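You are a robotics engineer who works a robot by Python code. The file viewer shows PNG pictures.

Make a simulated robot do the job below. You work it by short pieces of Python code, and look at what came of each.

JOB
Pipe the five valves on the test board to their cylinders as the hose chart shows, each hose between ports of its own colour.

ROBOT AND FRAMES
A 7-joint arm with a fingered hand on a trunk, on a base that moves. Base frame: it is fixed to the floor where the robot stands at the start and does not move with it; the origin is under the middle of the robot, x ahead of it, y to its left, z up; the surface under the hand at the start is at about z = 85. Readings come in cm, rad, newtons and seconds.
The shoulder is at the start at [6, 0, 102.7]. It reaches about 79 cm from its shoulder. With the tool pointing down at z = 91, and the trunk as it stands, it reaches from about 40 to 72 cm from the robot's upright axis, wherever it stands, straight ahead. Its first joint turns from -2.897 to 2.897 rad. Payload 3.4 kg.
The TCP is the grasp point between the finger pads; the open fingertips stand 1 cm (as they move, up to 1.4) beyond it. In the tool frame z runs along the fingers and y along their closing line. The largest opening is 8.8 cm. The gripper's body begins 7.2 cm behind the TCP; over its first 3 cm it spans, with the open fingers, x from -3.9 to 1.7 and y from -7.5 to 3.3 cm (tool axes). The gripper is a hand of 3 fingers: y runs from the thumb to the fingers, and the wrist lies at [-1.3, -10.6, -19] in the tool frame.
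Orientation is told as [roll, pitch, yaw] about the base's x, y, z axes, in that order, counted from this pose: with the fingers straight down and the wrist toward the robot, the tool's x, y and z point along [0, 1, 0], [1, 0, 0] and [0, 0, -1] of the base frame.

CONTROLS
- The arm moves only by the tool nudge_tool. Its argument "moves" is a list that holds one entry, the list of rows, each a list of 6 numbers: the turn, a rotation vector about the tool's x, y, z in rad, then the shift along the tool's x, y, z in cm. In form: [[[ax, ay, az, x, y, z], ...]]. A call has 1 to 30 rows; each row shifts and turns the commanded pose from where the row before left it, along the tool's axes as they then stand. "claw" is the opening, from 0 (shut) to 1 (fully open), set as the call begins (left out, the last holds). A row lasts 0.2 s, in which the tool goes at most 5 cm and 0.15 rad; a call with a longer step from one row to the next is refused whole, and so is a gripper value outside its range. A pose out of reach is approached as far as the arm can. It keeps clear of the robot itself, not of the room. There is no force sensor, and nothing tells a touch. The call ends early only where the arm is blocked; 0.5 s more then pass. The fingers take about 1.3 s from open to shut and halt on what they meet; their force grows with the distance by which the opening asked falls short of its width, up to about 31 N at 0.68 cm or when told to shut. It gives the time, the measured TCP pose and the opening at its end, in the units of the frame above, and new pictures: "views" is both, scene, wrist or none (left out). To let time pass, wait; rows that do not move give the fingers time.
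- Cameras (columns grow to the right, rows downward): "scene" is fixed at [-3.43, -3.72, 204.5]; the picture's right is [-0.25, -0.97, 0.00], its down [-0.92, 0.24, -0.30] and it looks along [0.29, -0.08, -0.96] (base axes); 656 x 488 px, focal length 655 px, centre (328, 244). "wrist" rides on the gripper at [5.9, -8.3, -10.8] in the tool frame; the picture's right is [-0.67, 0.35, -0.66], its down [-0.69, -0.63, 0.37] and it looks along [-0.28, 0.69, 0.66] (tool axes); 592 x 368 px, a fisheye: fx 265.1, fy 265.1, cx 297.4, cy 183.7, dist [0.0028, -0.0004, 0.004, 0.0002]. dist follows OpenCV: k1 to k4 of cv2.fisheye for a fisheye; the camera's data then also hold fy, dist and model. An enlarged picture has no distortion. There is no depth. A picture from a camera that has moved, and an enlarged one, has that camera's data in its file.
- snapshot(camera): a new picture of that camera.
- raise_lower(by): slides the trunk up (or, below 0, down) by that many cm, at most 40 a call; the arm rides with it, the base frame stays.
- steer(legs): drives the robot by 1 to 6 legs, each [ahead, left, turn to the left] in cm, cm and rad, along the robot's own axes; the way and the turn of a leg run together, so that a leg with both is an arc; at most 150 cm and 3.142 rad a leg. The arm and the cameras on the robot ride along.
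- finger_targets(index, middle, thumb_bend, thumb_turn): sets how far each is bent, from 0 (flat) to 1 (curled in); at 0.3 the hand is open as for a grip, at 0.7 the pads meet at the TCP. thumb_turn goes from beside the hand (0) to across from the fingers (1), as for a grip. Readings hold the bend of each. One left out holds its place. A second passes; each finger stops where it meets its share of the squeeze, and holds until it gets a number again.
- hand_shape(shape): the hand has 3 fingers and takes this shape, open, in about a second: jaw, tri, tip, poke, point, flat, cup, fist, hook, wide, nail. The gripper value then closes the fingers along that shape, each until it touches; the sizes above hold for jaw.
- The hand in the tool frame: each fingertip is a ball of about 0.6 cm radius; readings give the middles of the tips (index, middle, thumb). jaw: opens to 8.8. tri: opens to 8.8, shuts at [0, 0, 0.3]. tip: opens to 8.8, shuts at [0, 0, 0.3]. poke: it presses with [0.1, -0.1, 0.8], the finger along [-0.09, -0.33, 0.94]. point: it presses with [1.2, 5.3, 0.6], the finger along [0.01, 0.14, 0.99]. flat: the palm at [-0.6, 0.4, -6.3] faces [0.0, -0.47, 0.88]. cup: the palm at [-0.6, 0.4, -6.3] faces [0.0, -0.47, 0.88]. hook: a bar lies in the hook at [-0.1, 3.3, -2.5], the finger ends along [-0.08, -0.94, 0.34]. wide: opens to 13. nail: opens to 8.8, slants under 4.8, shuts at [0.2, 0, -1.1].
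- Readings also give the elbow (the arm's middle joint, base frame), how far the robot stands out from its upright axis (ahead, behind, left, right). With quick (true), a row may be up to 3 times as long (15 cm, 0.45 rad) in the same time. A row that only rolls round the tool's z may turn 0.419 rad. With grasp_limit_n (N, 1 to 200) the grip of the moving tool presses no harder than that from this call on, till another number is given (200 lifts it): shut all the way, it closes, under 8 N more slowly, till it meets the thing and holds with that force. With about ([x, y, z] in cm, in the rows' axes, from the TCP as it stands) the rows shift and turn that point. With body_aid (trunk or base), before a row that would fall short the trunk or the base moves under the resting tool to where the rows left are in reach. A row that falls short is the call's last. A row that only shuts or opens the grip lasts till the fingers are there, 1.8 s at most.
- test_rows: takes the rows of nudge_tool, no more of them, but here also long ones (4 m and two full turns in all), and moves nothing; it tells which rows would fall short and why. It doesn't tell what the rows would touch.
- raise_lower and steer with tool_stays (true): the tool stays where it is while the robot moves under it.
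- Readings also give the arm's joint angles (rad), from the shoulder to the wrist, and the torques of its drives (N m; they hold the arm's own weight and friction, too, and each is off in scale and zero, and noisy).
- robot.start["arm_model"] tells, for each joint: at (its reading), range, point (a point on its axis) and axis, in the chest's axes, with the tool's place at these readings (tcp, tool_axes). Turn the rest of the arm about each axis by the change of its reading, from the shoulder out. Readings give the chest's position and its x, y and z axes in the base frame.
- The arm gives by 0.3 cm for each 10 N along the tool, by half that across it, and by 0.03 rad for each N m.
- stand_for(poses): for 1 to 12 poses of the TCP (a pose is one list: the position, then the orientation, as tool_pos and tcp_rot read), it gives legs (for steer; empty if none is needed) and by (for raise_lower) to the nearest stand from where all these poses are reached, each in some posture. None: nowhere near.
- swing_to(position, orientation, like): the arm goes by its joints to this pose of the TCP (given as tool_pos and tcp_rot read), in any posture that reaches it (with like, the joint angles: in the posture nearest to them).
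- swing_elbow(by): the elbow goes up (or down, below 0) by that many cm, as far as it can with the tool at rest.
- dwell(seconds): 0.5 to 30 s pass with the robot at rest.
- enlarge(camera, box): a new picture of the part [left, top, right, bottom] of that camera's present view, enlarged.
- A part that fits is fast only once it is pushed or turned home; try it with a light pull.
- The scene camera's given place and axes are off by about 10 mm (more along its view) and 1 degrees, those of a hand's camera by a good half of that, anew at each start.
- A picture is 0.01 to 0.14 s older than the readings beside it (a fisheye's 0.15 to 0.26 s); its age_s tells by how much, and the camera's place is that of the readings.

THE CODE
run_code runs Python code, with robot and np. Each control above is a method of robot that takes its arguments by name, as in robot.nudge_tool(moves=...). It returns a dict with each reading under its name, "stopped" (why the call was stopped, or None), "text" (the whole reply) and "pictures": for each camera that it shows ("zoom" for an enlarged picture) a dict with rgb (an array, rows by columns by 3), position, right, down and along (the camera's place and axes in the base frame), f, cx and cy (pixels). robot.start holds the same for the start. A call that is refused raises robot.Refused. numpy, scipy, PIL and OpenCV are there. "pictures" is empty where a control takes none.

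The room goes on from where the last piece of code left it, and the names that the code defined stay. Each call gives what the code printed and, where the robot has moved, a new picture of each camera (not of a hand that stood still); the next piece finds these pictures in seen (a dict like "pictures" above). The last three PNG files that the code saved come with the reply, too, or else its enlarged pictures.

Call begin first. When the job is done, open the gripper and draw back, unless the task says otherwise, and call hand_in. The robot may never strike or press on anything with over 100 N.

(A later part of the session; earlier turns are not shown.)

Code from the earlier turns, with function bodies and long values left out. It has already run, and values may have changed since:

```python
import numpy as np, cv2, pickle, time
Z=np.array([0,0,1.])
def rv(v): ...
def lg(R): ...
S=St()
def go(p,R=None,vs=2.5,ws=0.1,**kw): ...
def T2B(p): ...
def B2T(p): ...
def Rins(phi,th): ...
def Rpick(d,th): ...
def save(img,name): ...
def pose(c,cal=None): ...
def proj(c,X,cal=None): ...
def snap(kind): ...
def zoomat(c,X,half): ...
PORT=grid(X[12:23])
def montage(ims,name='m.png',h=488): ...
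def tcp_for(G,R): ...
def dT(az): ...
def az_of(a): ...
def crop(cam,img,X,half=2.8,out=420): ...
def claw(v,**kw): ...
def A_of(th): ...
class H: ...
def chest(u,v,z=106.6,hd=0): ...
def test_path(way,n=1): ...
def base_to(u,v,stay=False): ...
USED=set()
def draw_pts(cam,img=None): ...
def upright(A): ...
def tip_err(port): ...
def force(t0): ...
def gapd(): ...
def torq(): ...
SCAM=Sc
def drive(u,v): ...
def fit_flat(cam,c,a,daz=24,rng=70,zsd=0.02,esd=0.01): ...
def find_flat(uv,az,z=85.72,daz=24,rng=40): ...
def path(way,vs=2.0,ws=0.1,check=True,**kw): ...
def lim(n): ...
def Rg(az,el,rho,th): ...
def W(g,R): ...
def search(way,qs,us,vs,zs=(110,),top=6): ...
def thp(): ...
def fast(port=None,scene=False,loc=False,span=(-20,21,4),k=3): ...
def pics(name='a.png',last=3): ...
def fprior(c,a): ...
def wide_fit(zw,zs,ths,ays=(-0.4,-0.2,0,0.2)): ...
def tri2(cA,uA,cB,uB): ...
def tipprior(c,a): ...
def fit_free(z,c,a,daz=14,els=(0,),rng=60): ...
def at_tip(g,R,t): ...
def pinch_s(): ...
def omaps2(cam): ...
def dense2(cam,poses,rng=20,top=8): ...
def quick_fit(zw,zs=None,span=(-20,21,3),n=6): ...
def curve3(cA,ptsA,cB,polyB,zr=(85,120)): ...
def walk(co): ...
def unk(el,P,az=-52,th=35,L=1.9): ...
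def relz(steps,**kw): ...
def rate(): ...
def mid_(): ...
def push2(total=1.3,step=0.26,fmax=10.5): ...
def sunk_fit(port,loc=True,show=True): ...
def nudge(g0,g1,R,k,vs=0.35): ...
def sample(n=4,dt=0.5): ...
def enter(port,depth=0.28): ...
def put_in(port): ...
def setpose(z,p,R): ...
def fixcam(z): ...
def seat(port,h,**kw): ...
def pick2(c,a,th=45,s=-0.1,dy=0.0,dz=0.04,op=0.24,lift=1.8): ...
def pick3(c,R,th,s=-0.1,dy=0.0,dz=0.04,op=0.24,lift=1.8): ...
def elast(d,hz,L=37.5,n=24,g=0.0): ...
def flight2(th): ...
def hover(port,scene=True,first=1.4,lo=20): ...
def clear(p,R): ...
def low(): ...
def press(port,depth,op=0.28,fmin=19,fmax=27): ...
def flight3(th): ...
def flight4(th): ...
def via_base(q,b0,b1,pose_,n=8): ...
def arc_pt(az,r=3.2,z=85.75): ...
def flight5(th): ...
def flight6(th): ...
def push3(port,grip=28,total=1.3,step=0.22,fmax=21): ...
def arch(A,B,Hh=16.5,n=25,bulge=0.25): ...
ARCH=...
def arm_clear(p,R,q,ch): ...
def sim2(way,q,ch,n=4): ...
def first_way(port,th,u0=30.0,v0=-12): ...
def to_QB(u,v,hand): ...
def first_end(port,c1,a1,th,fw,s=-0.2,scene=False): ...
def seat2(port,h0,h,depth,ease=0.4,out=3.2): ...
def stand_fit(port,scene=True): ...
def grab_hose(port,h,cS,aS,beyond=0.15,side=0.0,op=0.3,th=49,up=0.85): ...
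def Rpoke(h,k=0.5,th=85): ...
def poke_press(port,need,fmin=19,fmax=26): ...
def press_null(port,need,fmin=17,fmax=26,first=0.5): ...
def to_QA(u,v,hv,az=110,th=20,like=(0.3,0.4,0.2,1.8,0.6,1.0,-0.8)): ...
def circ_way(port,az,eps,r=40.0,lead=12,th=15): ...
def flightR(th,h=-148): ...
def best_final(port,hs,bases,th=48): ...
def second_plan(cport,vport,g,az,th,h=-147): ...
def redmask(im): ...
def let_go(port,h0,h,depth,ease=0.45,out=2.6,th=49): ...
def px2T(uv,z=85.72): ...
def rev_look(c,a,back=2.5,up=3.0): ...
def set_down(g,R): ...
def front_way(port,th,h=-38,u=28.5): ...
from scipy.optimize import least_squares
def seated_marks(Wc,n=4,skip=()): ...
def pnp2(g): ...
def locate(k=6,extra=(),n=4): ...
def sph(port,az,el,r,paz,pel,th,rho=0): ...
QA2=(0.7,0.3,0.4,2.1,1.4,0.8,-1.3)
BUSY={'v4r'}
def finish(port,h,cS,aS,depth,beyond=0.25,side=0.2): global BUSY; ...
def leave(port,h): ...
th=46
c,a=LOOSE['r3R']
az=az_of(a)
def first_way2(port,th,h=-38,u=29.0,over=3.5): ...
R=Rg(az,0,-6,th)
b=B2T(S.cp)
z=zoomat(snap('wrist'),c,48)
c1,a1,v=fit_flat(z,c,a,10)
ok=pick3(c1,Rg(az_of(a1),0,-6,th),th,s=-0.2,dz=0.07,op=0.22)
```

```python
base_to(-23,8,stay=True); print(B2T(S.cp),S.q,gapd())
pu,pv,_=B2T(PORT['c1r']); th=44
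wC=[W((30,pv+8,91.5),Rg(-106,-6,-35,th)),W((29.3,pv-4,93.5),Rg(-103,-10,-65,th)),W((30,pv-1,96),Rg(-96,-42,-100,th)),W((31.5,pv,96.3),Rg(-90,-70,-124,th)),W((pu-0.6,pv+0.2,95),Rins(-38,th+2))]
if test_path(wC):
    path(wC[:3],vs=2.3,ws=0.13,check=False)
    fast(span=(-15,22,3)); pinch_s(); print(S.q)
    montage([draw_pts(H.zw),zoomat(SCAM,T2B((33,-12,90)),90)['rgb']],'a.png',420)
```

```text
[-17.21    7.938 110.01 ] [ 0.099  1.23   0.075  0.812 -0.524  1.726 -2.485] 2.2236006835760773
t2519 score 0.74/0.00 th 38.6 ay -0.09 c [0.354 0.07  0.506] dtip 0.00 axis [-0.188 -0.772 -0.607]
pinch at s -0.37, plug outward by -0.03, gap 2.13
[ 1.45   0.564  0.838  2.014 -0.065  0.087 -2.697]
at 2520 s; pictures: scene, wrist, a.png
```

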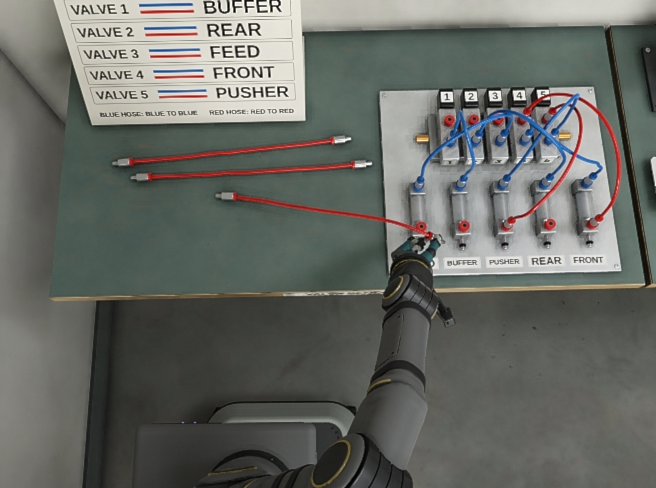

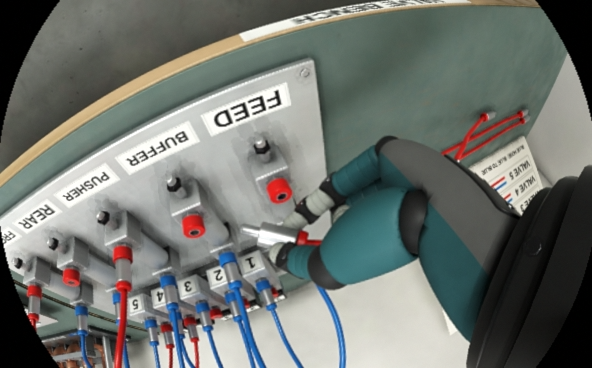

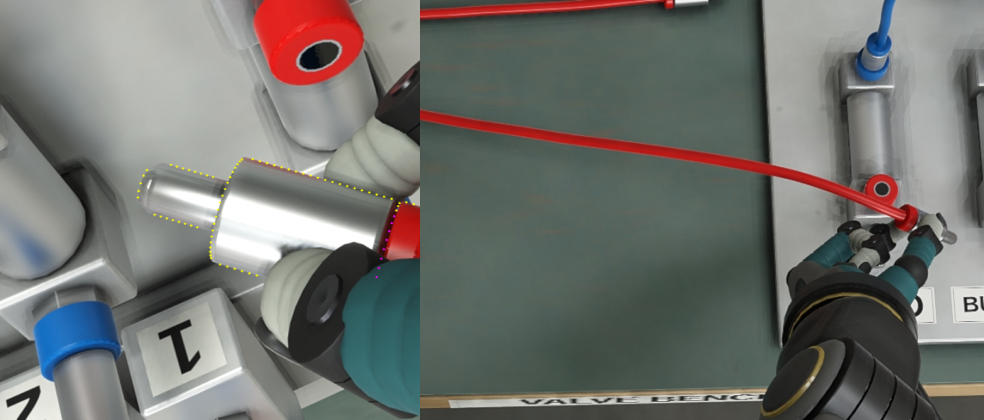

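```python
wD=[W((31.5,pv,96.3),Rg(-98,-68,-128,42)),W((pu-0.5,pv+0.2,95),Rins(-55,44))]
sim2([(S.p,S.R)]+wD,S.q,(S.cp,None))
if test_path(wD):
    path(wD,vs=2.2,ws=0.12,check=False); print('gap %.2f'%gapd(),S.q)
    H.a=A_of(44); fast('c1r',scene=False,loc=True,span=(-15,17,4),k=4); pinch_s()
    pics(last=1)
```

```text
[ 29.8 -23.1  96.2] q [ 1.5   0.59  0.89  2.02 -0.4   0.09 -2.38] err 0.00 fore 9.0 hand 9.0 chart 9.0
[ 31.4 -22.1  96.5] q [ 1.53  0.66  0.94  2.1  -0.27 -0.25 -1.95] err 0.00 fore 9.0 hand 9.0 chart 9.0
[ 33.3 -21.9  95.2] q [ 1.56  0.82  1.02  1.95 -0.21 -0.08 -1.7 ] err 0.00 fore 9.0 hand 7.2 chart 9.0
gap 2.14 [ 1.581  0.864  1.052  1.937  0.185 -0.084 -2.128]
  pnp c1r:0.0 c2r:0.0 true-read [ 0.08 -0.12  0.05]
t2526 score 0.61/0.00 th 55.1 ay -0.12 c [ 0.203 -0.059  0.555] dtip -0.00 axis [ 0.014 -0.223 -0.975] tip-port [-0.311 -0.529  1.83 ]
   hole shift [-0.46  -0.767] gap 2.14
pinch at s -0.38, plug outward by -0.04, gap 2.14
at 2527 s; pictures: scene, wrist, a.png
```

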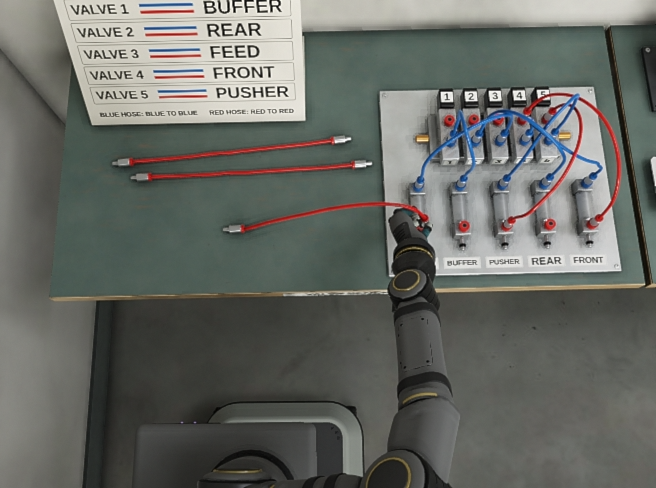

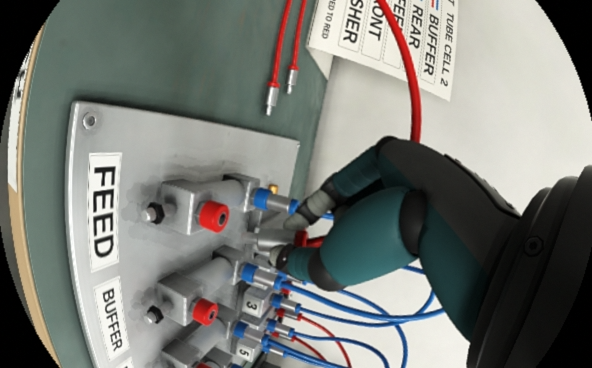

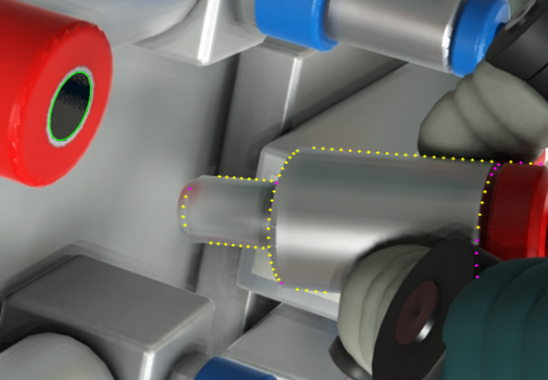

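```python
port='c1r'
w=lg(rv(Z*np.radians(12))@rv(upright(H.A)))
relz([(Z*1.0-tip_err(port),w,0.8)],ws=0.1); print(S.q,az_of(S.R[:,2]))
ok=hover(port,scene=False,first=0); print(ok,S.q); pics(last=2)
```

```text
[ 1.566  0.984  1.018  1.679  0.25   0.398 -2.222] -33.79533036015031
  pnp c1r:0.0 c2b:0.2 true-read [ 0.11 -0.05  0.  ]
t2529 score 0.76/0.00 th 53.6 ay -0.15 c [ 0.218 -0.093  0.53 ] dtip -0.00 axis [-0.038  0.004 -0.999] tip-port [-0.178  0.115  1.051]
   hole shift [0.383 0.517] gap 2.14
  pnp c1r:0.0 c2b:0.2 true-read [ 0.12 -0.14  0.04]
t2531 score 0.72/0.00 th 53.8 ay -0.15 c [ 0.204 -0.072  0.562] dtip -0.00 axis [ 0.002 -0.002 -1.   ] tip-port [0.061 0.006 0.514]
   hole shift [-0.012  0.166] gap 2.14
True [ 1.599  1.038  1.049  1.695  0.244  0.367 -2.274]
at 2531 s; pictures: scene, wrist, a.png
```

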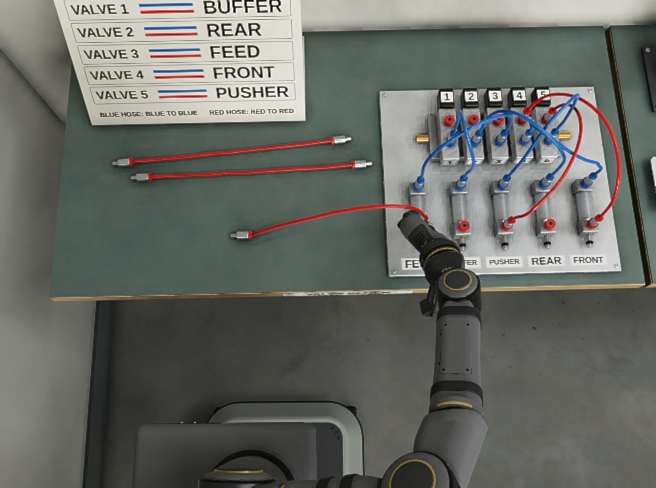

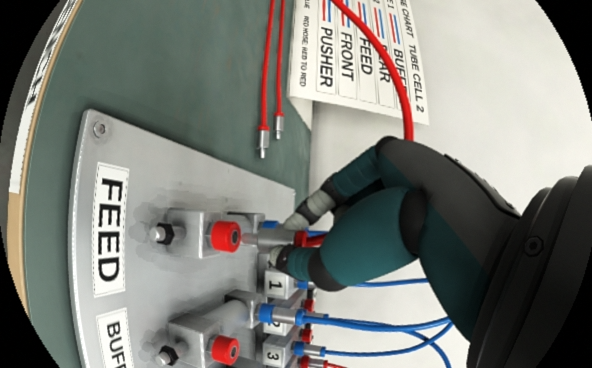

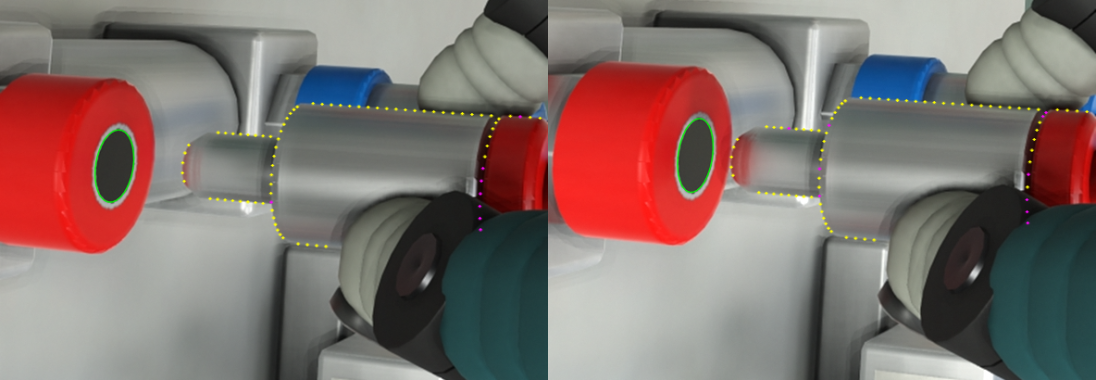

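```python
def mouth(port,k=1.0):
    global BUSY
    e=tip_err(port); H.t0=torq(); BUSY={port}
    relz([(-e*[k,k,0],np.zeros(3),0.2),(-Z*(e[2]+0.32),np.zeros(3),0.25)]); F=force(H.t0); print('force',np.round(F,1))
    sunk_fit(port); e=tip_err(port)
    return H.v>0.5 and -e[2]>0.13 and np.linalg.norm(e[:2])<0.1 and F[2]>-3.2
ok=mouth(port); print(ok); pics(last=1)
```

```text
force [ 3.3 -1.  -3.6]
  pnp fallback: few marks ['c2b']
sunk: score 0.67 depth 0.27 tilt [-0.04 -0.02 -1.  ] tip [-0.03 -0.12 -0.27] pinch-port [-0.13 -0.1   2.39]
pinch at s -0.40, plug outward by 0.11, gap 2.14
False
at 2532 s; pictures: scene, wrist, a.png
```

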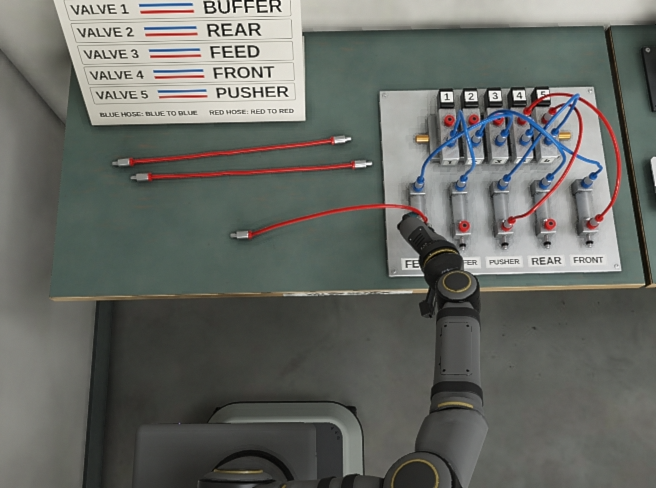

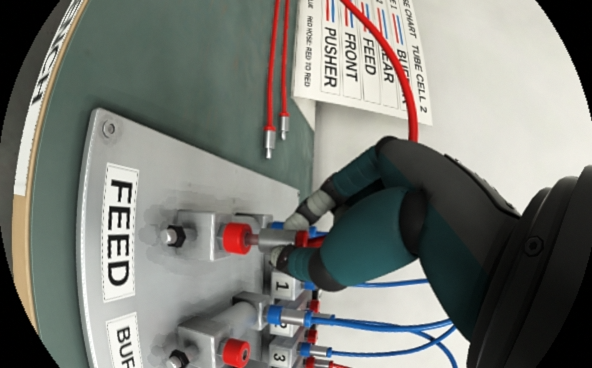

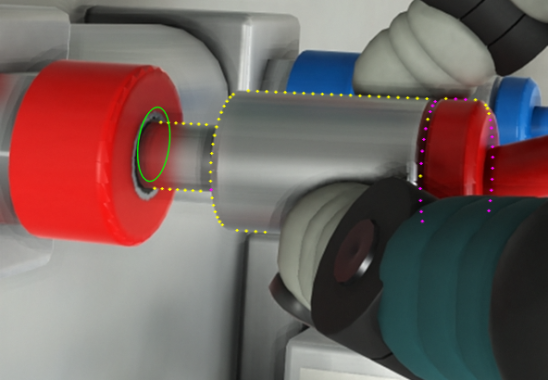

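```python
push2(); sunk_fit(port); pics(last=1)
```

```text
push 0.26/4/0.06 0.38/5/0.11 0.56/8/0.11 0.64/9/0.11 0.75/11/0.11
  pnp fallback: few marks ['c2b']
sunk: score 0.62 depth 0.75 tilt [-0.03 -0.03 -1.  ] tip [-0.02 -0.01 -0.75] pinch-port [-0.01  0.05  1.71]
pinch at s -0.20, plug outward by 0.03, gap 1.90
at 2536 s; pictures: scene, wrist, a.png
```

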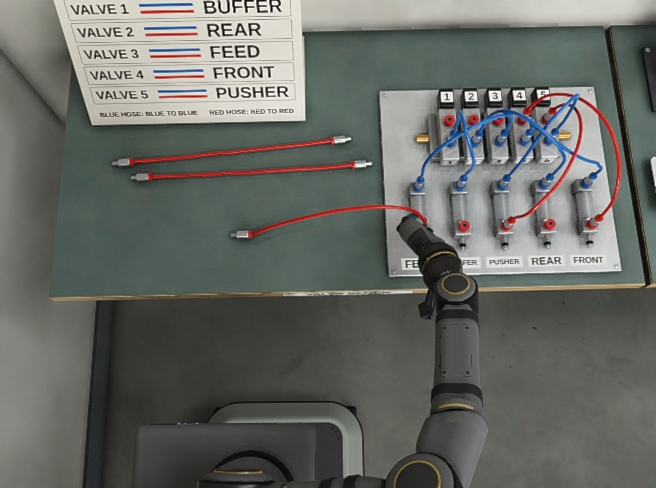

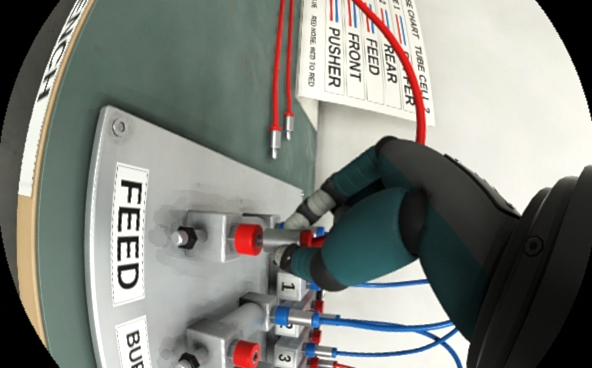

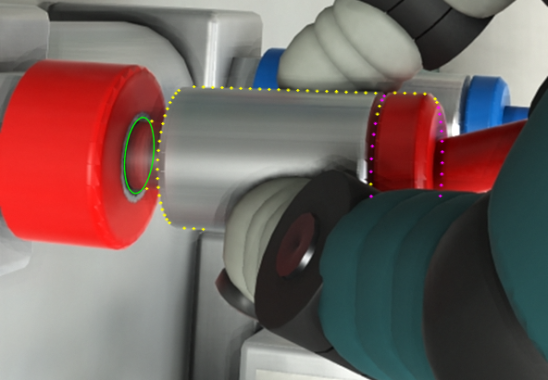

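```python
h0=az_of(S.R[:,2]); h=-32
let_go(port,h0,h,0.7,ease=0.45,out=2.6)
cS,aS,v=stand_fit(port,scene=False)
montage([snap('wrist')['rgb'],draw_pts(H.shots[-1][0]),zoomat(SCAM,PORT[port]+Z*3,50)['rgb']],'a.png',420)
```

```text
pnp fallback: few marks ['c2b']
standing: score 0.73/0.00 depth 0.78 axis [-0.07 -0.02 -1.  ] collar top [ 0.23 -0.06  3.13]
at 2541 s; pictures: scene, wrist, a.png
```

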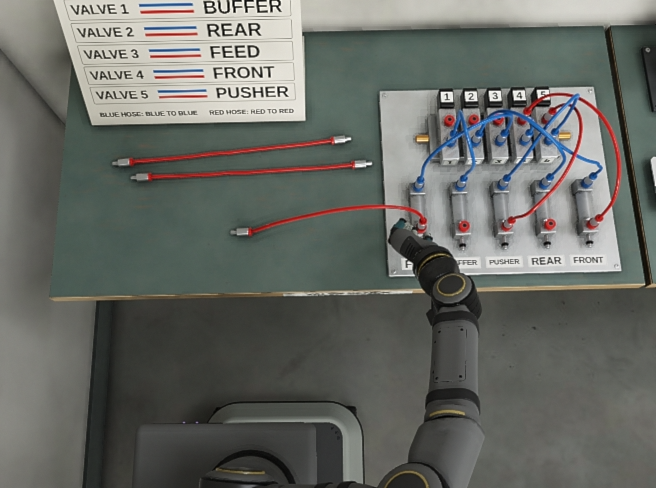

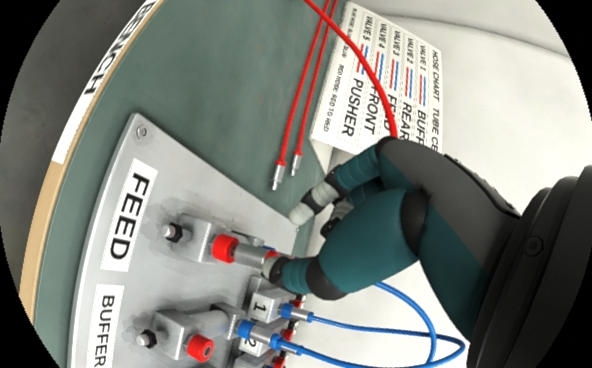

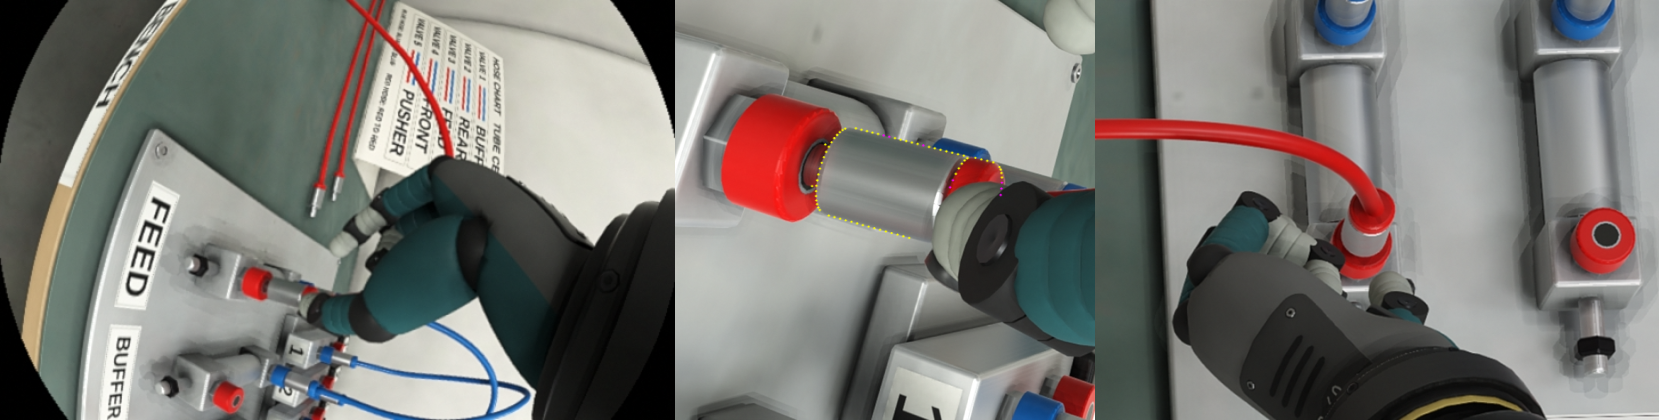

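```python
def near_ports(Wc,k=6):
    o,M=pose(Wc); out=[]
    for n,X in PORT.items():
        if n in USED or n in BUSY: continue
        u=proj(Wc,X); d=X-o
        if 20<u[0]<300 and 14<u[1]<356 and -d[2]/np.linalg.norm(d)>0.12: out.append((np.linalg.norm(d),n))
    return [n for _,n in sorted(out)[:k]]
cS,aS,v=stand_fit(port,scene=True); zw,zs,_,_=H.shots[-1]
montage([draw_pts(zw),crop(zs,draw_pts(zs),cS,3.0,500)],'a.png',450)
```

```text
pnp c2r:0.0 c2b:0.1 true-read [ 0.16 -0.02 -0.05]
standing: score 0.74/0.57 depth 0.80 axis [-0.03 -0.04 -1.  ] collar top [0.13 0.08 3.11]
at 2541 s; pictures: a.png
```

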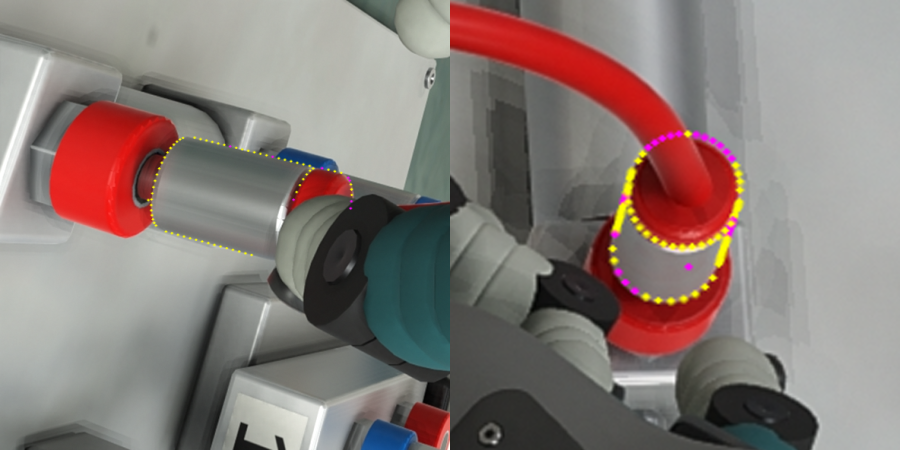

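```python
d=finish(port,h,cS,aS,0.72,beyond=0.08,side=0.35)
```

```text
pnp c2r:0.0 c2b:0.1 true-read [ 0.3  -0.09 -0.07]
closed: gap 1.37 mid [ 0.005 -0.17   0.4  ] rel port [0.36 0.06 3.91]
press: gap 1.21 0.17/7(2,-0) 0.28/9(-2,0) 0.28/12(-0,-0) 0.59/9(-0,0) 0.71/12(2,-0) 0.73/13(-2,1) 0.96/18(2,0)
  pnp c2r:0.0 c2b:0.1 true-read [ 0.14 -0.14 -0.06]
depth 1.2357207188403834 0.37869458000311385
at 2554 s; pictures: scene, wrist, a.png
```

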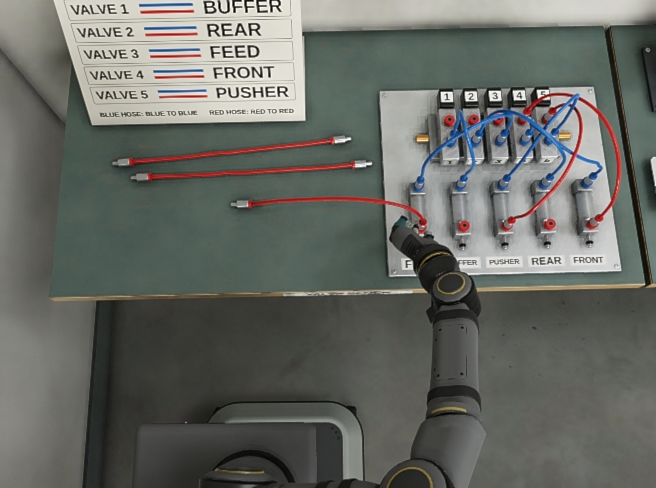

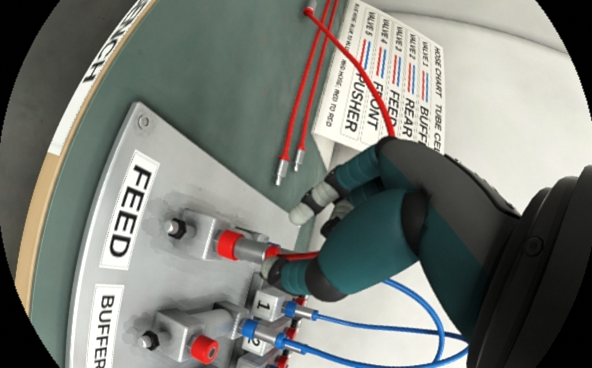

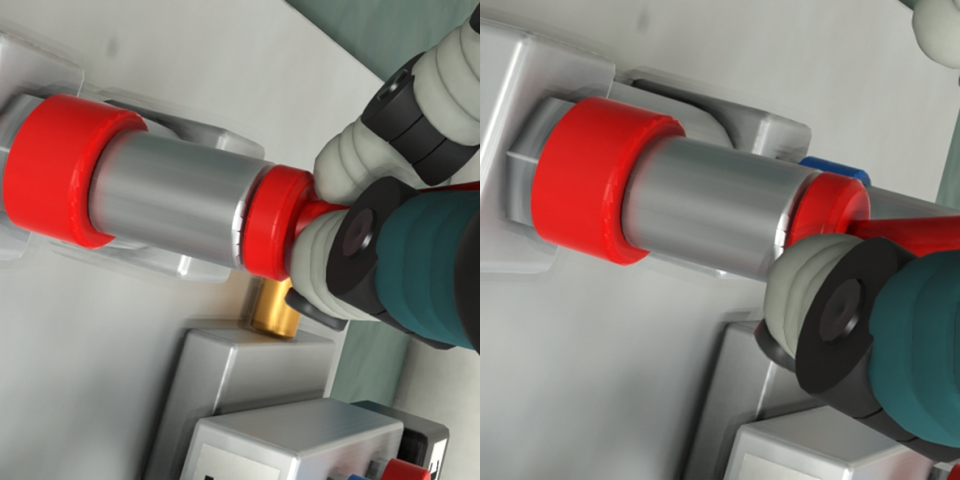

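```python
go(S.p-dT(-15)*6+Z*1.5,S.R,vs=1.2)
V1=snap('wrist'); locate(k=4); V1=setpose(V1,H.p,H.R)
b=B2T(S.cp); drive(b[0]-14,b[1]); 
go(S.p+Z*6,S.R,vs=2); V2=snap('wrist'); V3=snap('scene')
print(B2T(S.p))
montage([V1['rgb'],V2['rgb']],'a.png',480)
save(zoomat(SCAM,T2B((45,-37,101)),110)['rgb'],'b.png')
```

```text
pnp c2r:0.2 c1r:0.5 true-read [ 0.41 -0.35  0.02]
[ 12.234 -19.28  101.66 ]
at 2559 s; pictures: scene, wrist, a.png, b.png
```

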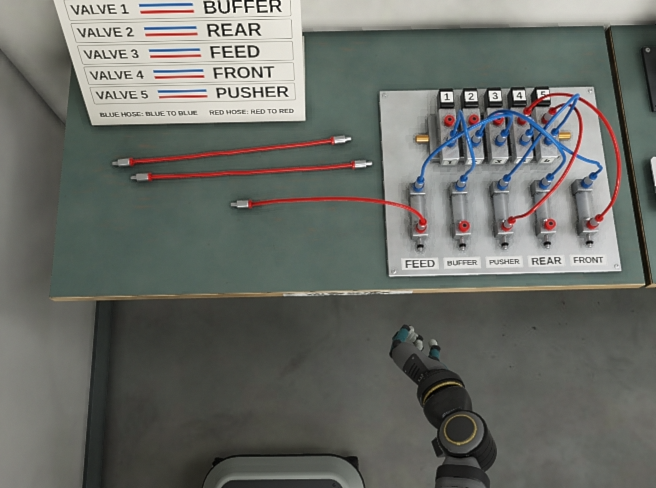

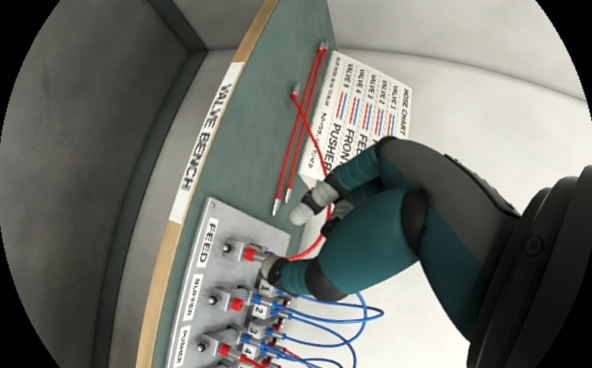

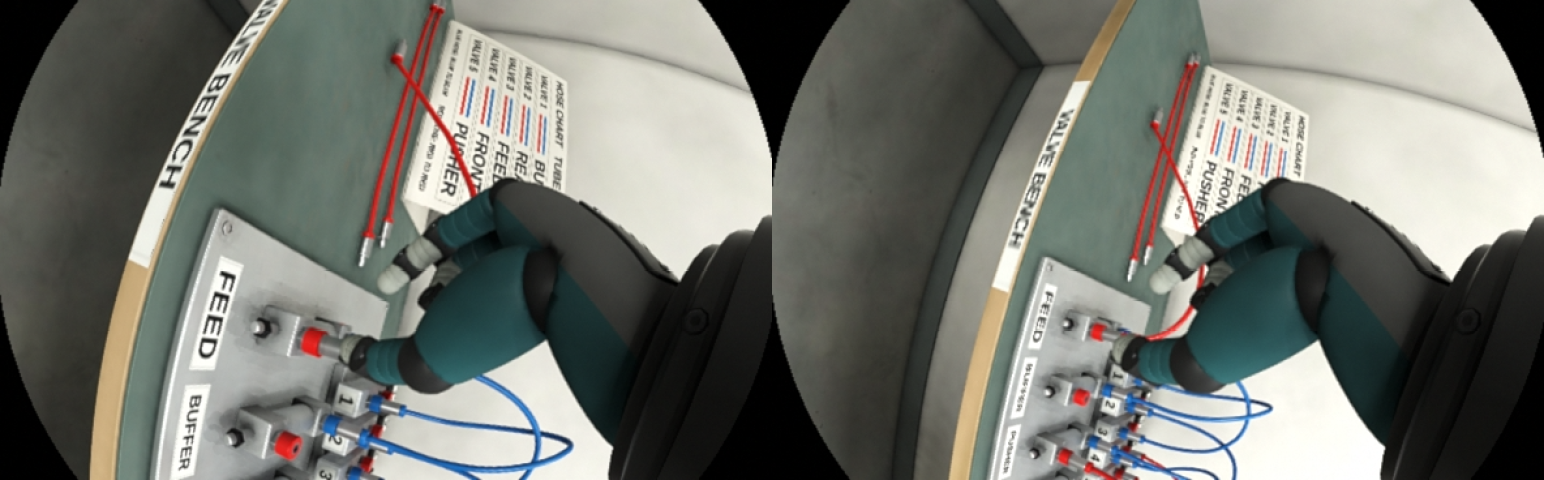

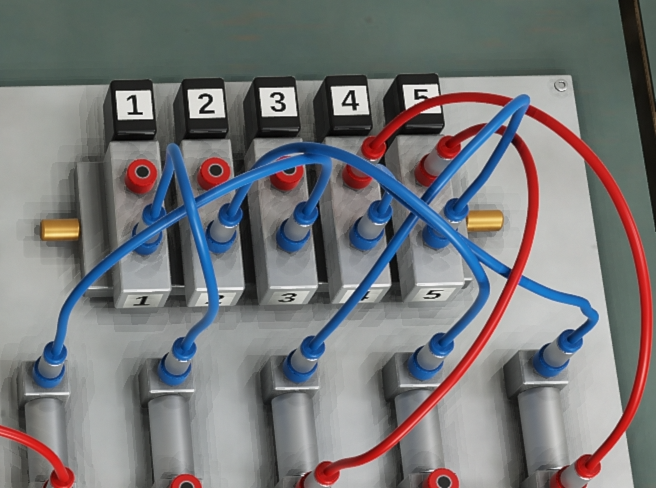

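```python
zb=zoomat(SCAM,T2B((45,-37,101)),110)
TR={('v1b','c2b'):[(152,208),(160,185),(168,158),(174,147),(181,165),(190,205),(203,250),(213,290),(210,318),(195,337),(184,345)],
('v3b','c1b'):[(306,210),(320,188),(327,165),(318,157),(280,162),(240,177),(190,204),(140,238),(95,272),(68,305),(58,335),(54,350)],
('v2b','c4b'):[(230,212),(243,187),(262,163),(285,149),(305,147),(340,155),(380,177),(420,208),(460,243),(482,275),(482,298),(460,325),(440,342)],
('v5b','c3b'):[(456,208),(480,185),(500,155),(518,120),(526,99),(510,108),(480,138),(445,175),(400,232),(360,287),(330,325),(312,345)],
('v4b','c5b'):[(380,208),(388,195),(385,185),(400,195),(440,228),(480,258),(520,280),(560,295),(588,303),(595,318),(580,332),(568,342)],
('v5r','c3r'):[(447,145),(465,130),(490,127),(515,140),(531,175),(531,230),(515,285),(485,340),(440,395),(385,447),(350,463),(325,470)],
('v4r','c5r'):[(373,147),(395,122),(425,103),(470,96),(520,105),(570,135),(610,180),(638,245),(647,310),(638,380),(612,440),(588,465)]}
def fit_loop(cam,pa,pb,poly,L=39.2,N=21):
    A=PORT[pa]+Z*2.7; B=PORT[pb]+Z*2.7; P=np.array(poly,float); D=np.vstack([np.linspace(P[i],P[i+1],15,endpoint=False) for i in range(len(P)-1)]+[P[-1:]])
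    t=np.linspace(0,1,N)[:,None]; s=0.5-0.5*np.cos(np.pi*t); d=np.linalg.norm(A-B); hgt=np.sqrt(L*L-d*d)/2*0.9
    X=A+(B-A)*s+Z*hgt*np.sin(np.pi*t); l=L/(N-1)
    def f(x,w):
        Y=np.vstack([A,x.reshape(-1,3),B]); u=proj(cam,Y); M=np.linalg.norm(u[:,None]-D[None],axis=2)
        Ye=np.vstack([A-Z*l,Y,B-Z*l]); seg=np.linalg.norm(np.diff(Y,axis=0),axis=1)
        a=u[:-1,None]; e=(u[1:]-u[:-1])[:,None]; tt=np.clip(((P[None]-a)*e).sum(2)/((e*e).sum(2)+1e-9),0,1); back=np.linalg.norm(a+e*tt[...,None]-P[None],axis=2).min(0)
        return np.r_[(seg-l)/0.03,np.diff(Ye,2,axis=0).ravel()/0.35,w*M.min(1)/2.5,w*back/2.5]
    x=X[1:-1].ravel()
    for w in (0.15,1): x=least_squares(f,x,args=(w,),max_nfev=40).x
    return np.vstack([A,x.reshape(-1,3),B])
LOOP={}
im=V2['rgb'].copy(); im=cv2.resize(im,None,fx=2,fy=2)
for k,poly in TR.items():
    Y=fit_loop(zb,k[0],k[1],poly); LOOP[k]=Y; T=np.array([B2T(y) for y in Y])
    print(k,'top',np.round(T[T[:,2].argmax()],1),' | ',' '.join('(%.0f,%.0f,%.0f)'%tuple(p) for p in T[2:-1:2]))
    for p in proj(V2,Y): cv2.circle(im,(int(p[0]*2),int(p[1]*2)),2,(0,255,0),-1)
save(im[400:,400:900],'a.png')
```

```text
('v1b', 'c2b') top [ 42.9 -27.  110.5]  |  (50,-28,99) (50,-28,103) (49,-27,106) (47,-27,109) (43,-27,111) (40,-28,108) (39,-29,105) (40,-29,101) (41,-30,97)
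('v3b', 'c1b') top [ 44.9 -29.4 109.1]  |  (50,-38,99) (49,-37,102) (48,-35,106) (47,-33,108) (45,-29,109) (43,-26,108) (43,-24,105) (42,-22,101) (42,-22,97)
('v2b', 'c4b') top [ 45.1 -37.2 109.5]  |  (50,-33,99) (49,-33,103) (48,-34,106) (46,-36,109) (44,-39,109) (42,-42,108) (41,-44,105) (41,-45,101) (42,-46,97)
('v5b', 'c3b') top [ 46.4 -42.3 109.9]  |  (50,-48,99) (51,-48,103) (51,-47,106) (49,-45,109) (46,-42,110) (44,-40,108) (42,-39,105) (42,-38,101) (42,-38,97)
('v4b', 'c5b') top [ 40.2 -43.6 108.1]  |  (50,-42,98) (48,-40,102) (46,-40,105) (43,-41,107) (40,-44,108) (39,-47,107) (40,-50,104) (40,-52,101) (41,-53,97)
('v5r', 'c3r') top [ 41.7 -45.6 107.3]  |  (53,-47,99) (51,-47,102) (49,-47,105) (45,-47,107) (42,-46,107) (38,-44,106) (36,-42,104) (34,-41,101) (34,-39,97)
('v4r', 'c5r') top [ 47.3 -49.9 106.8]  |  (54,-43,99) (53,-45,102) (52,-47,105) (49,-49,107) (46,-51,107) (42,-52,106) (39,-53,104) (36,-54,101) (35,-54,97)
at 2559 s; pictures: a.png
```

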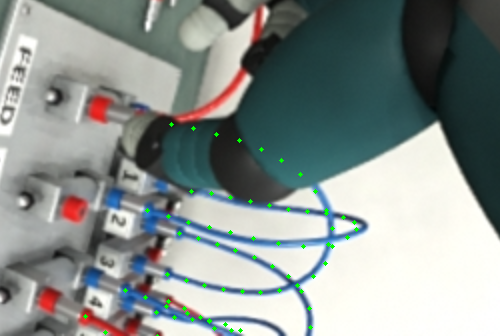

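```python
def set_arch():
    ARCH[:]=[np.array([B2T(y) for y in Y]) for Y in LOOP.values()]
set_arch()
H.col='r'; c,a,zs,v=find_flat(px2T((241,204)),90); g=B2T(c); az=az_of(a); th=47
w0=[W((g[0],g[1]-3,89),Rg(az,0,0,th)),W(g,Rg(az,0,0,th))]
w1=[W((g[0],g[1]-3,95),Rg(az-5,-8,0,th)),W((42,1,108),Rg(72,0,0,th)),W((44,-4,117),Rg(55,8,0,th))]
out=search(w0+w1,[QA2],(-13,-9,-5),(4,10,16),top=5)
w2=[W((51,-34,118),Rg(-5,5,0,th)),W((52,-43,117),Rg(-25,2,0,th)),W((58,-40,110.5),Rg(-10,-8,10,th)),W((58,-38.5,103.5),Rg(0,-30,24,th)),W((56.3,-38,98),Rg(5,-55,32,th)),W((54.3,-37.9,95.2),Rins(-143,44))]
for b in (-14,-20,-26):
    print(b); sim2([W((51,-34,118),Rg(15,8,0,th))]+w2,[0.6,0.1,0.2,2.0,2.0,0.1,-1.0],chest(1.8,b,110))
```

```text
plug [40.633 10.617 85.72 ] az 90.8 score 0.58
margin 0.79 base (-13,16,110) posture 0 elbow z 122 [ 0.74  0.9   0.22  1.6   1.19  0.88 -1.25] [ 0.79  0.35  0.11  1.54  1.17  0.83 -0.4 ]
margin 0.66 base (-13,10,110) posture 0 elbow z 123 [ 0.68  0.84  0.29  1.75  1.32  0.76 -1.34] [ 0.75  0.22  0.19  1.72  1.21  0.7  -0.4 ]
margin 0.63 base (-9,16,110) posture 0 elbow z 124 [ 0.8   0.82  0.22  1.77  1.23  0.89 -1.37] [ 0.87  0.24  0.13  1.69  1.21  0.87 -0.48]
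margin 0.57 base (-13,4,110) posture 0 elbow z 123 [ 0.63  0.81  0.38  1.86  1.48  0.64 -1.45] [ 0.73  0.11  0.31  1.85  1.25  0.57 -0.38]
margin 0.49 base (-9,10,110) posture 0 elbow z 125 [ 0.75  0.76  0.29  1.92  1.38  0.78 -1.47] [ 0.85  0.1   0.22  1.87  1.26  0.76 -0.48]
-14
[ 50.8 -34.1 118.1] q [ 0.99 -0.23  0.42  2.15  0.94  0.16  0.27] err 0.00 fore 9.0 hand 9.0 chart 9.0
[ 50.8 -34.  118.1] q [ 1.78 -0.67  1.14  2.09  0.62  0.34  1.12] err 0.00 fore 9.0 hand 9.0 chart 9.0
[ 51.8 -42.9 117.1] q [ 2.32 -0.89  1.41  1.78  0.55  0.57  1.47] err 0.00 fore 9.0 hand 7.4 chart 9.0
[ 57.8 -39.9 110.7] q [ 2.41 -0.91  1.66  1.72  0.49  0.41  1.31] err 0.00 fore 8.0 hand 6.2 chart 9.0
[ 57.9 -38.4 103.7] q [ 2.44 -0.98  1.8   1.74  0.35  0.33  1.03] err 0.00 fore 3.5 hand 1.8 chart 9.0
[ 56.3 -37.9  98.3] q [ 2.49 -1.05  1.91  1.68  0.22  0.41  0.76] err 0.00 fore 1.9 hand -0.0 chart 9.0
[ 54.4 -37.8  95.4] q [ 2.69 -1.28  1.98  1.21  0.11  0.99  0.46] err 0.00 fore 3.3 hand 1.3 chart 9.0
-20
[ 50.8 -34.1 118.1] q [ 0.19 -0.31 -0.11  2.24  2.11 -0.21 -0.89] err 0.00 fore 9.0 hand 9.0 chart 9.0
[ 50.8 -34.  118.1] q [ 0.23 -0.22  0.14  2.13  1.99 -0.7  -0.51] err 0.00 fore 9.0 hand 9.0 chart 9.0
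[ 51.8 -42.9 117.1] q [ 0.28  0.06  0.09  1.85  2.01 -0.94 -0.44] err 0.00 fore 9.0 hand 7.4 chart 9.0
[ 57.8 -39.9 110.7] q [ 0.26  0.28  0.14  1.78  1.84 -0.86 -0.56] err 0.00 fore 8.0 hand 6.2 chart 9.0
[ 57.9 -38.4 103.7] q [ 0.23  0.42  0.17  1.79  1.71 -0.89 -0.88] err 0.00 fore 3.5 hand 1.8 chart 9.0
[ 56.3 -37.9  98.3] q [ 0.24  0.56  0.21  1.72  1.75 -0.97 -1.32] err 0.00 fore 1.8 hand -0.0 chart 9.0
[ 54.4 -37.8  95.4] q [ 0.2   0.92  0.26  1.25  1.93 -1.43 -2.03] err 0.00 fore 2.3 hand 1.3 chart 9.0
-26
[ 50.8 -34.1 118.1] q [ 0.48 -0.38  0.33  2.28  2.23 -0.27 -0.82] err 0.01 fore 9.0 hand 9.0 chart 9.0
[ 50.8 -34.  118.1] q [ 0.51 -0.25  0.57  2.12  2.11 -0.79 -0.46] err 0.00 fore 9.0 hand 9.0 chart 9.0
[ 51.8 -42.9 117.1] q [ 0.58  0.04  0.56  1.88  2.01 -1.1  -0.35] err 0.00 fore 9.0 hand 7.4 chart 9.0
[ 57.8 -39.9 110.7] q [ 0.5   0.31  0.6   1.8   1.76 -1.09 -0.47] err 0.00 fore 8.0 hand 6.2 chart 9.0
[ 57.9 -38.4 103.7] q [ 0.44  0.48  0.59  1.79  1.63 -1.14 -0.82] err 0.00 fore 3.5 hand 1.8 chart 9.0
[ 56.3 -37.9  98.3] q [ 0.39  0.63  0.57  1.72  1.65 -1.22 -1.25] err 0.00 fore 1.4 hand -0.0 chart 9.0
[ 54.4 -37.8  95.4] q [ 0.22  0.97  0.5   1.24  1.82 -1.61 -1.94] err 0.00 fore 0.8 hand 1.3 chart 9.0
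at 2559 s; pictures: 4387_zoom.png
```

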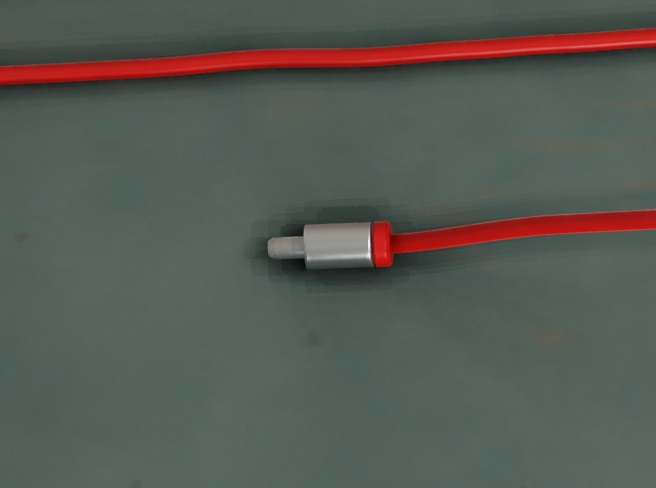

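```python
claw(0.24,grasp_limit_n=200)
to_QA(-9,10,13,az=95,th=30,like=(0.7,0.45,0.3,2.0,1.3,0.8,-1.3))
print(B2T(S.p),B2T(S.cp))
c,a,zs,v=find_flat(g[:2],90)
R=Rpick(a,th); path([(tcp_for(c+Z*9+0*a,R),R),(tcp_for(c+Z*3.2-2.2*a,R),R)],vs=2,ws=0.12)
z=zoomat(snap('wrist'),c,48); z['tips']=S.tips.copy(); H.col='r'
c1,a1,v=fit_free(z,c,a,daz=8,els=(0,-5,-10)); print(S.q); save(draw_pts(z),'a.png')
```

```text
swing q [ 0.834  0.037  0.586  2.157  1.044  0.71  -0.92 ] elbow [-21.503   8.719 135.97 ]
[ 36.921  12.859 104.9  ] [ -9.193  10.1   110.01 ]
plug [41.426 11.897 85.72 ] az 116.1 score 0.14
fit 0.23 [40.987 11.54  85.489] az 115.7 el -10.4
[ 0.709  1.016  0.445  1.471  0.756  0.99  -1.14 ]
at 2569 s; pictures: scene, wrist, a.png
```

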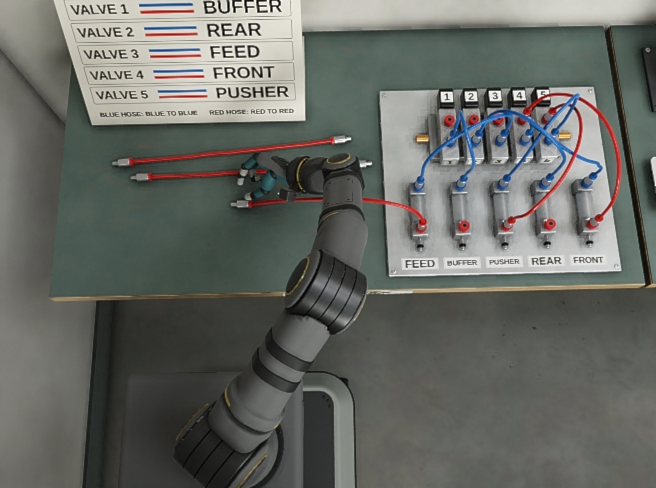

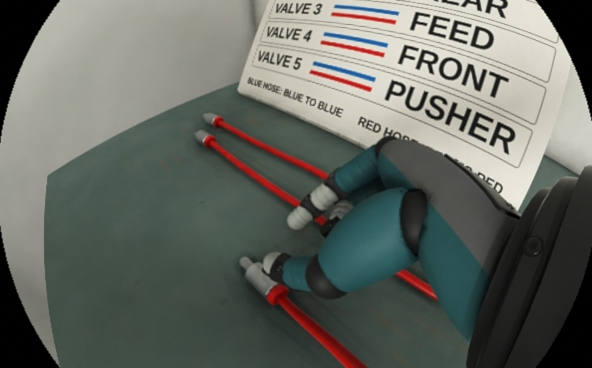

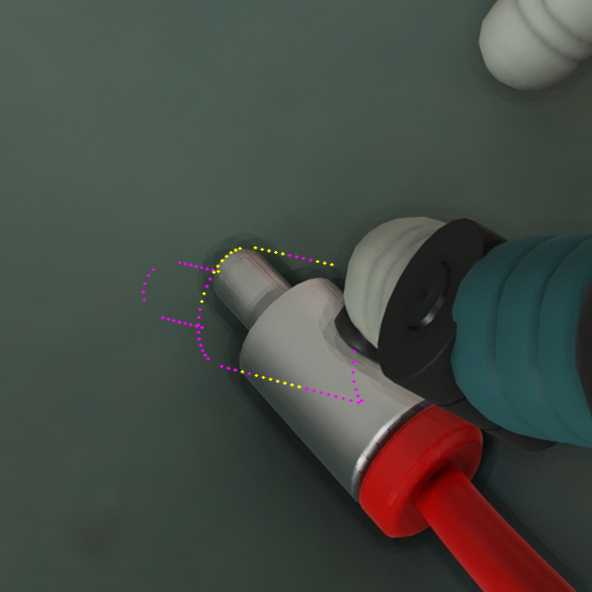

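```python
c=T2B([40.633,10.617,85.72]); a=dT(90.8); R=Rpick(a,th)
path([(S.p+Z*3,S.R),(tcp_for(c+Z*6-1*a,R),R),(tcp_for(c+Z*3.2-2.4*a,R),R)],vs=1.5,ws=0.12)
z=zoomat(snap('wrist'),c,48); z['tips']=S.tips.copy(); H.col='r'
c1,a1,v=fit_free(z,c,a,daz=8,els=(0,-5,-10)); print(S.q); save(draw_pts(z),'a.png')
```

```text
fit 0.92 [40.768 10.408 85.67 ] az 90.9 el -0.5
[ 0.986  0.859  0.597  1.93   1.185  0.59  -1.41 ]
at 2571 s; pictures: scene, wrist, a.png
```

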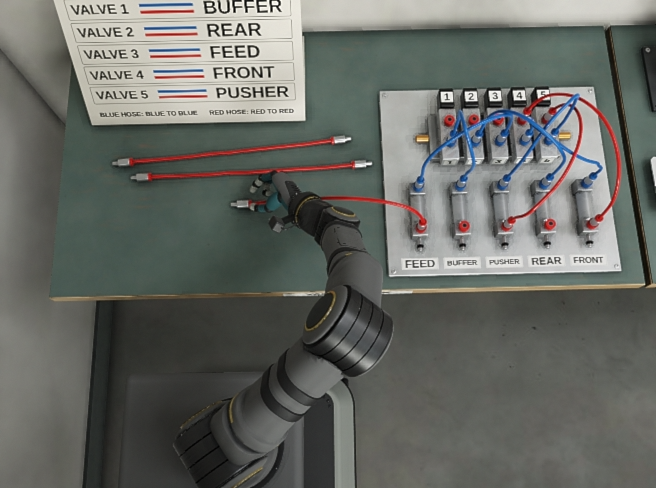

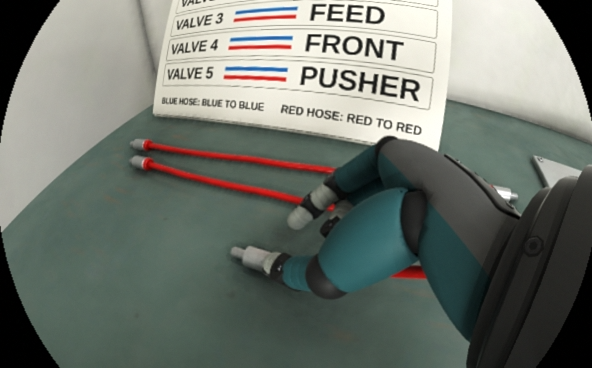

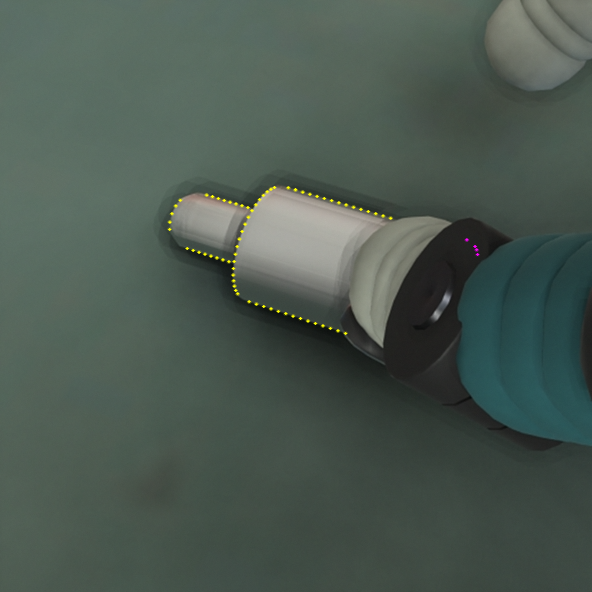

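```python
c1,a1,v=fit_flat(z,c1*[1,1,0]+Z*85.72,dT(90.9),6); print(B2T(c1),v)
H.shots=[]; th=48
ok=pick2(c1,dT(az_of(a1)),th,s=-0.2); print(ok)
if ok:
    fast(span=(-12,13,3)); pinch_s()
    if H.v>0.5:
        w1=[W((41,7.5,95),Rg(86,-6,0,th)),W((42,1,108),Rg(72,2,0,th)),W((44,-4,117),Rg(55,12,0,th))]
        path(w1,vs=2.8,ws=0.13)
        fast(span=(-15,16,3)); pinch_s(); print(S.q)
    save(draw_pts(H.zw),'a.png')
```

```text
[40.743 10.383 85.718] 0.9010304679079193
go err [-0.23  0.17 -0.53] 0.00525773626352808
pick err [ 0.08 -0.01  0.11] tip gaps 2.54 2.28 2.12 mid [0.01  0.    0.395]
True
t2576 score 0.80/0.00 th 49.6 ay 0.02 c [ 0.107 -0.119  0.18 ] dtip 0.00 axis [-0.002  1.    -0.031]
pinch at s 0.04, plug outward by -0.26, gap 2.12
t2580 score 0.67/0.00 th 50.4 ay -0.02 c [ 0.038 -0.078  0.229] dtip 0.00 axis [0.551 0.819 0.157]
pinch at s 0.05, plug outward by -0.18, gap 2.12
[ 1.155  0.131  0.552  1.89   1.33   0.759 -0.538]
at 2580 s; pictures: scene, wrist, a.png
```

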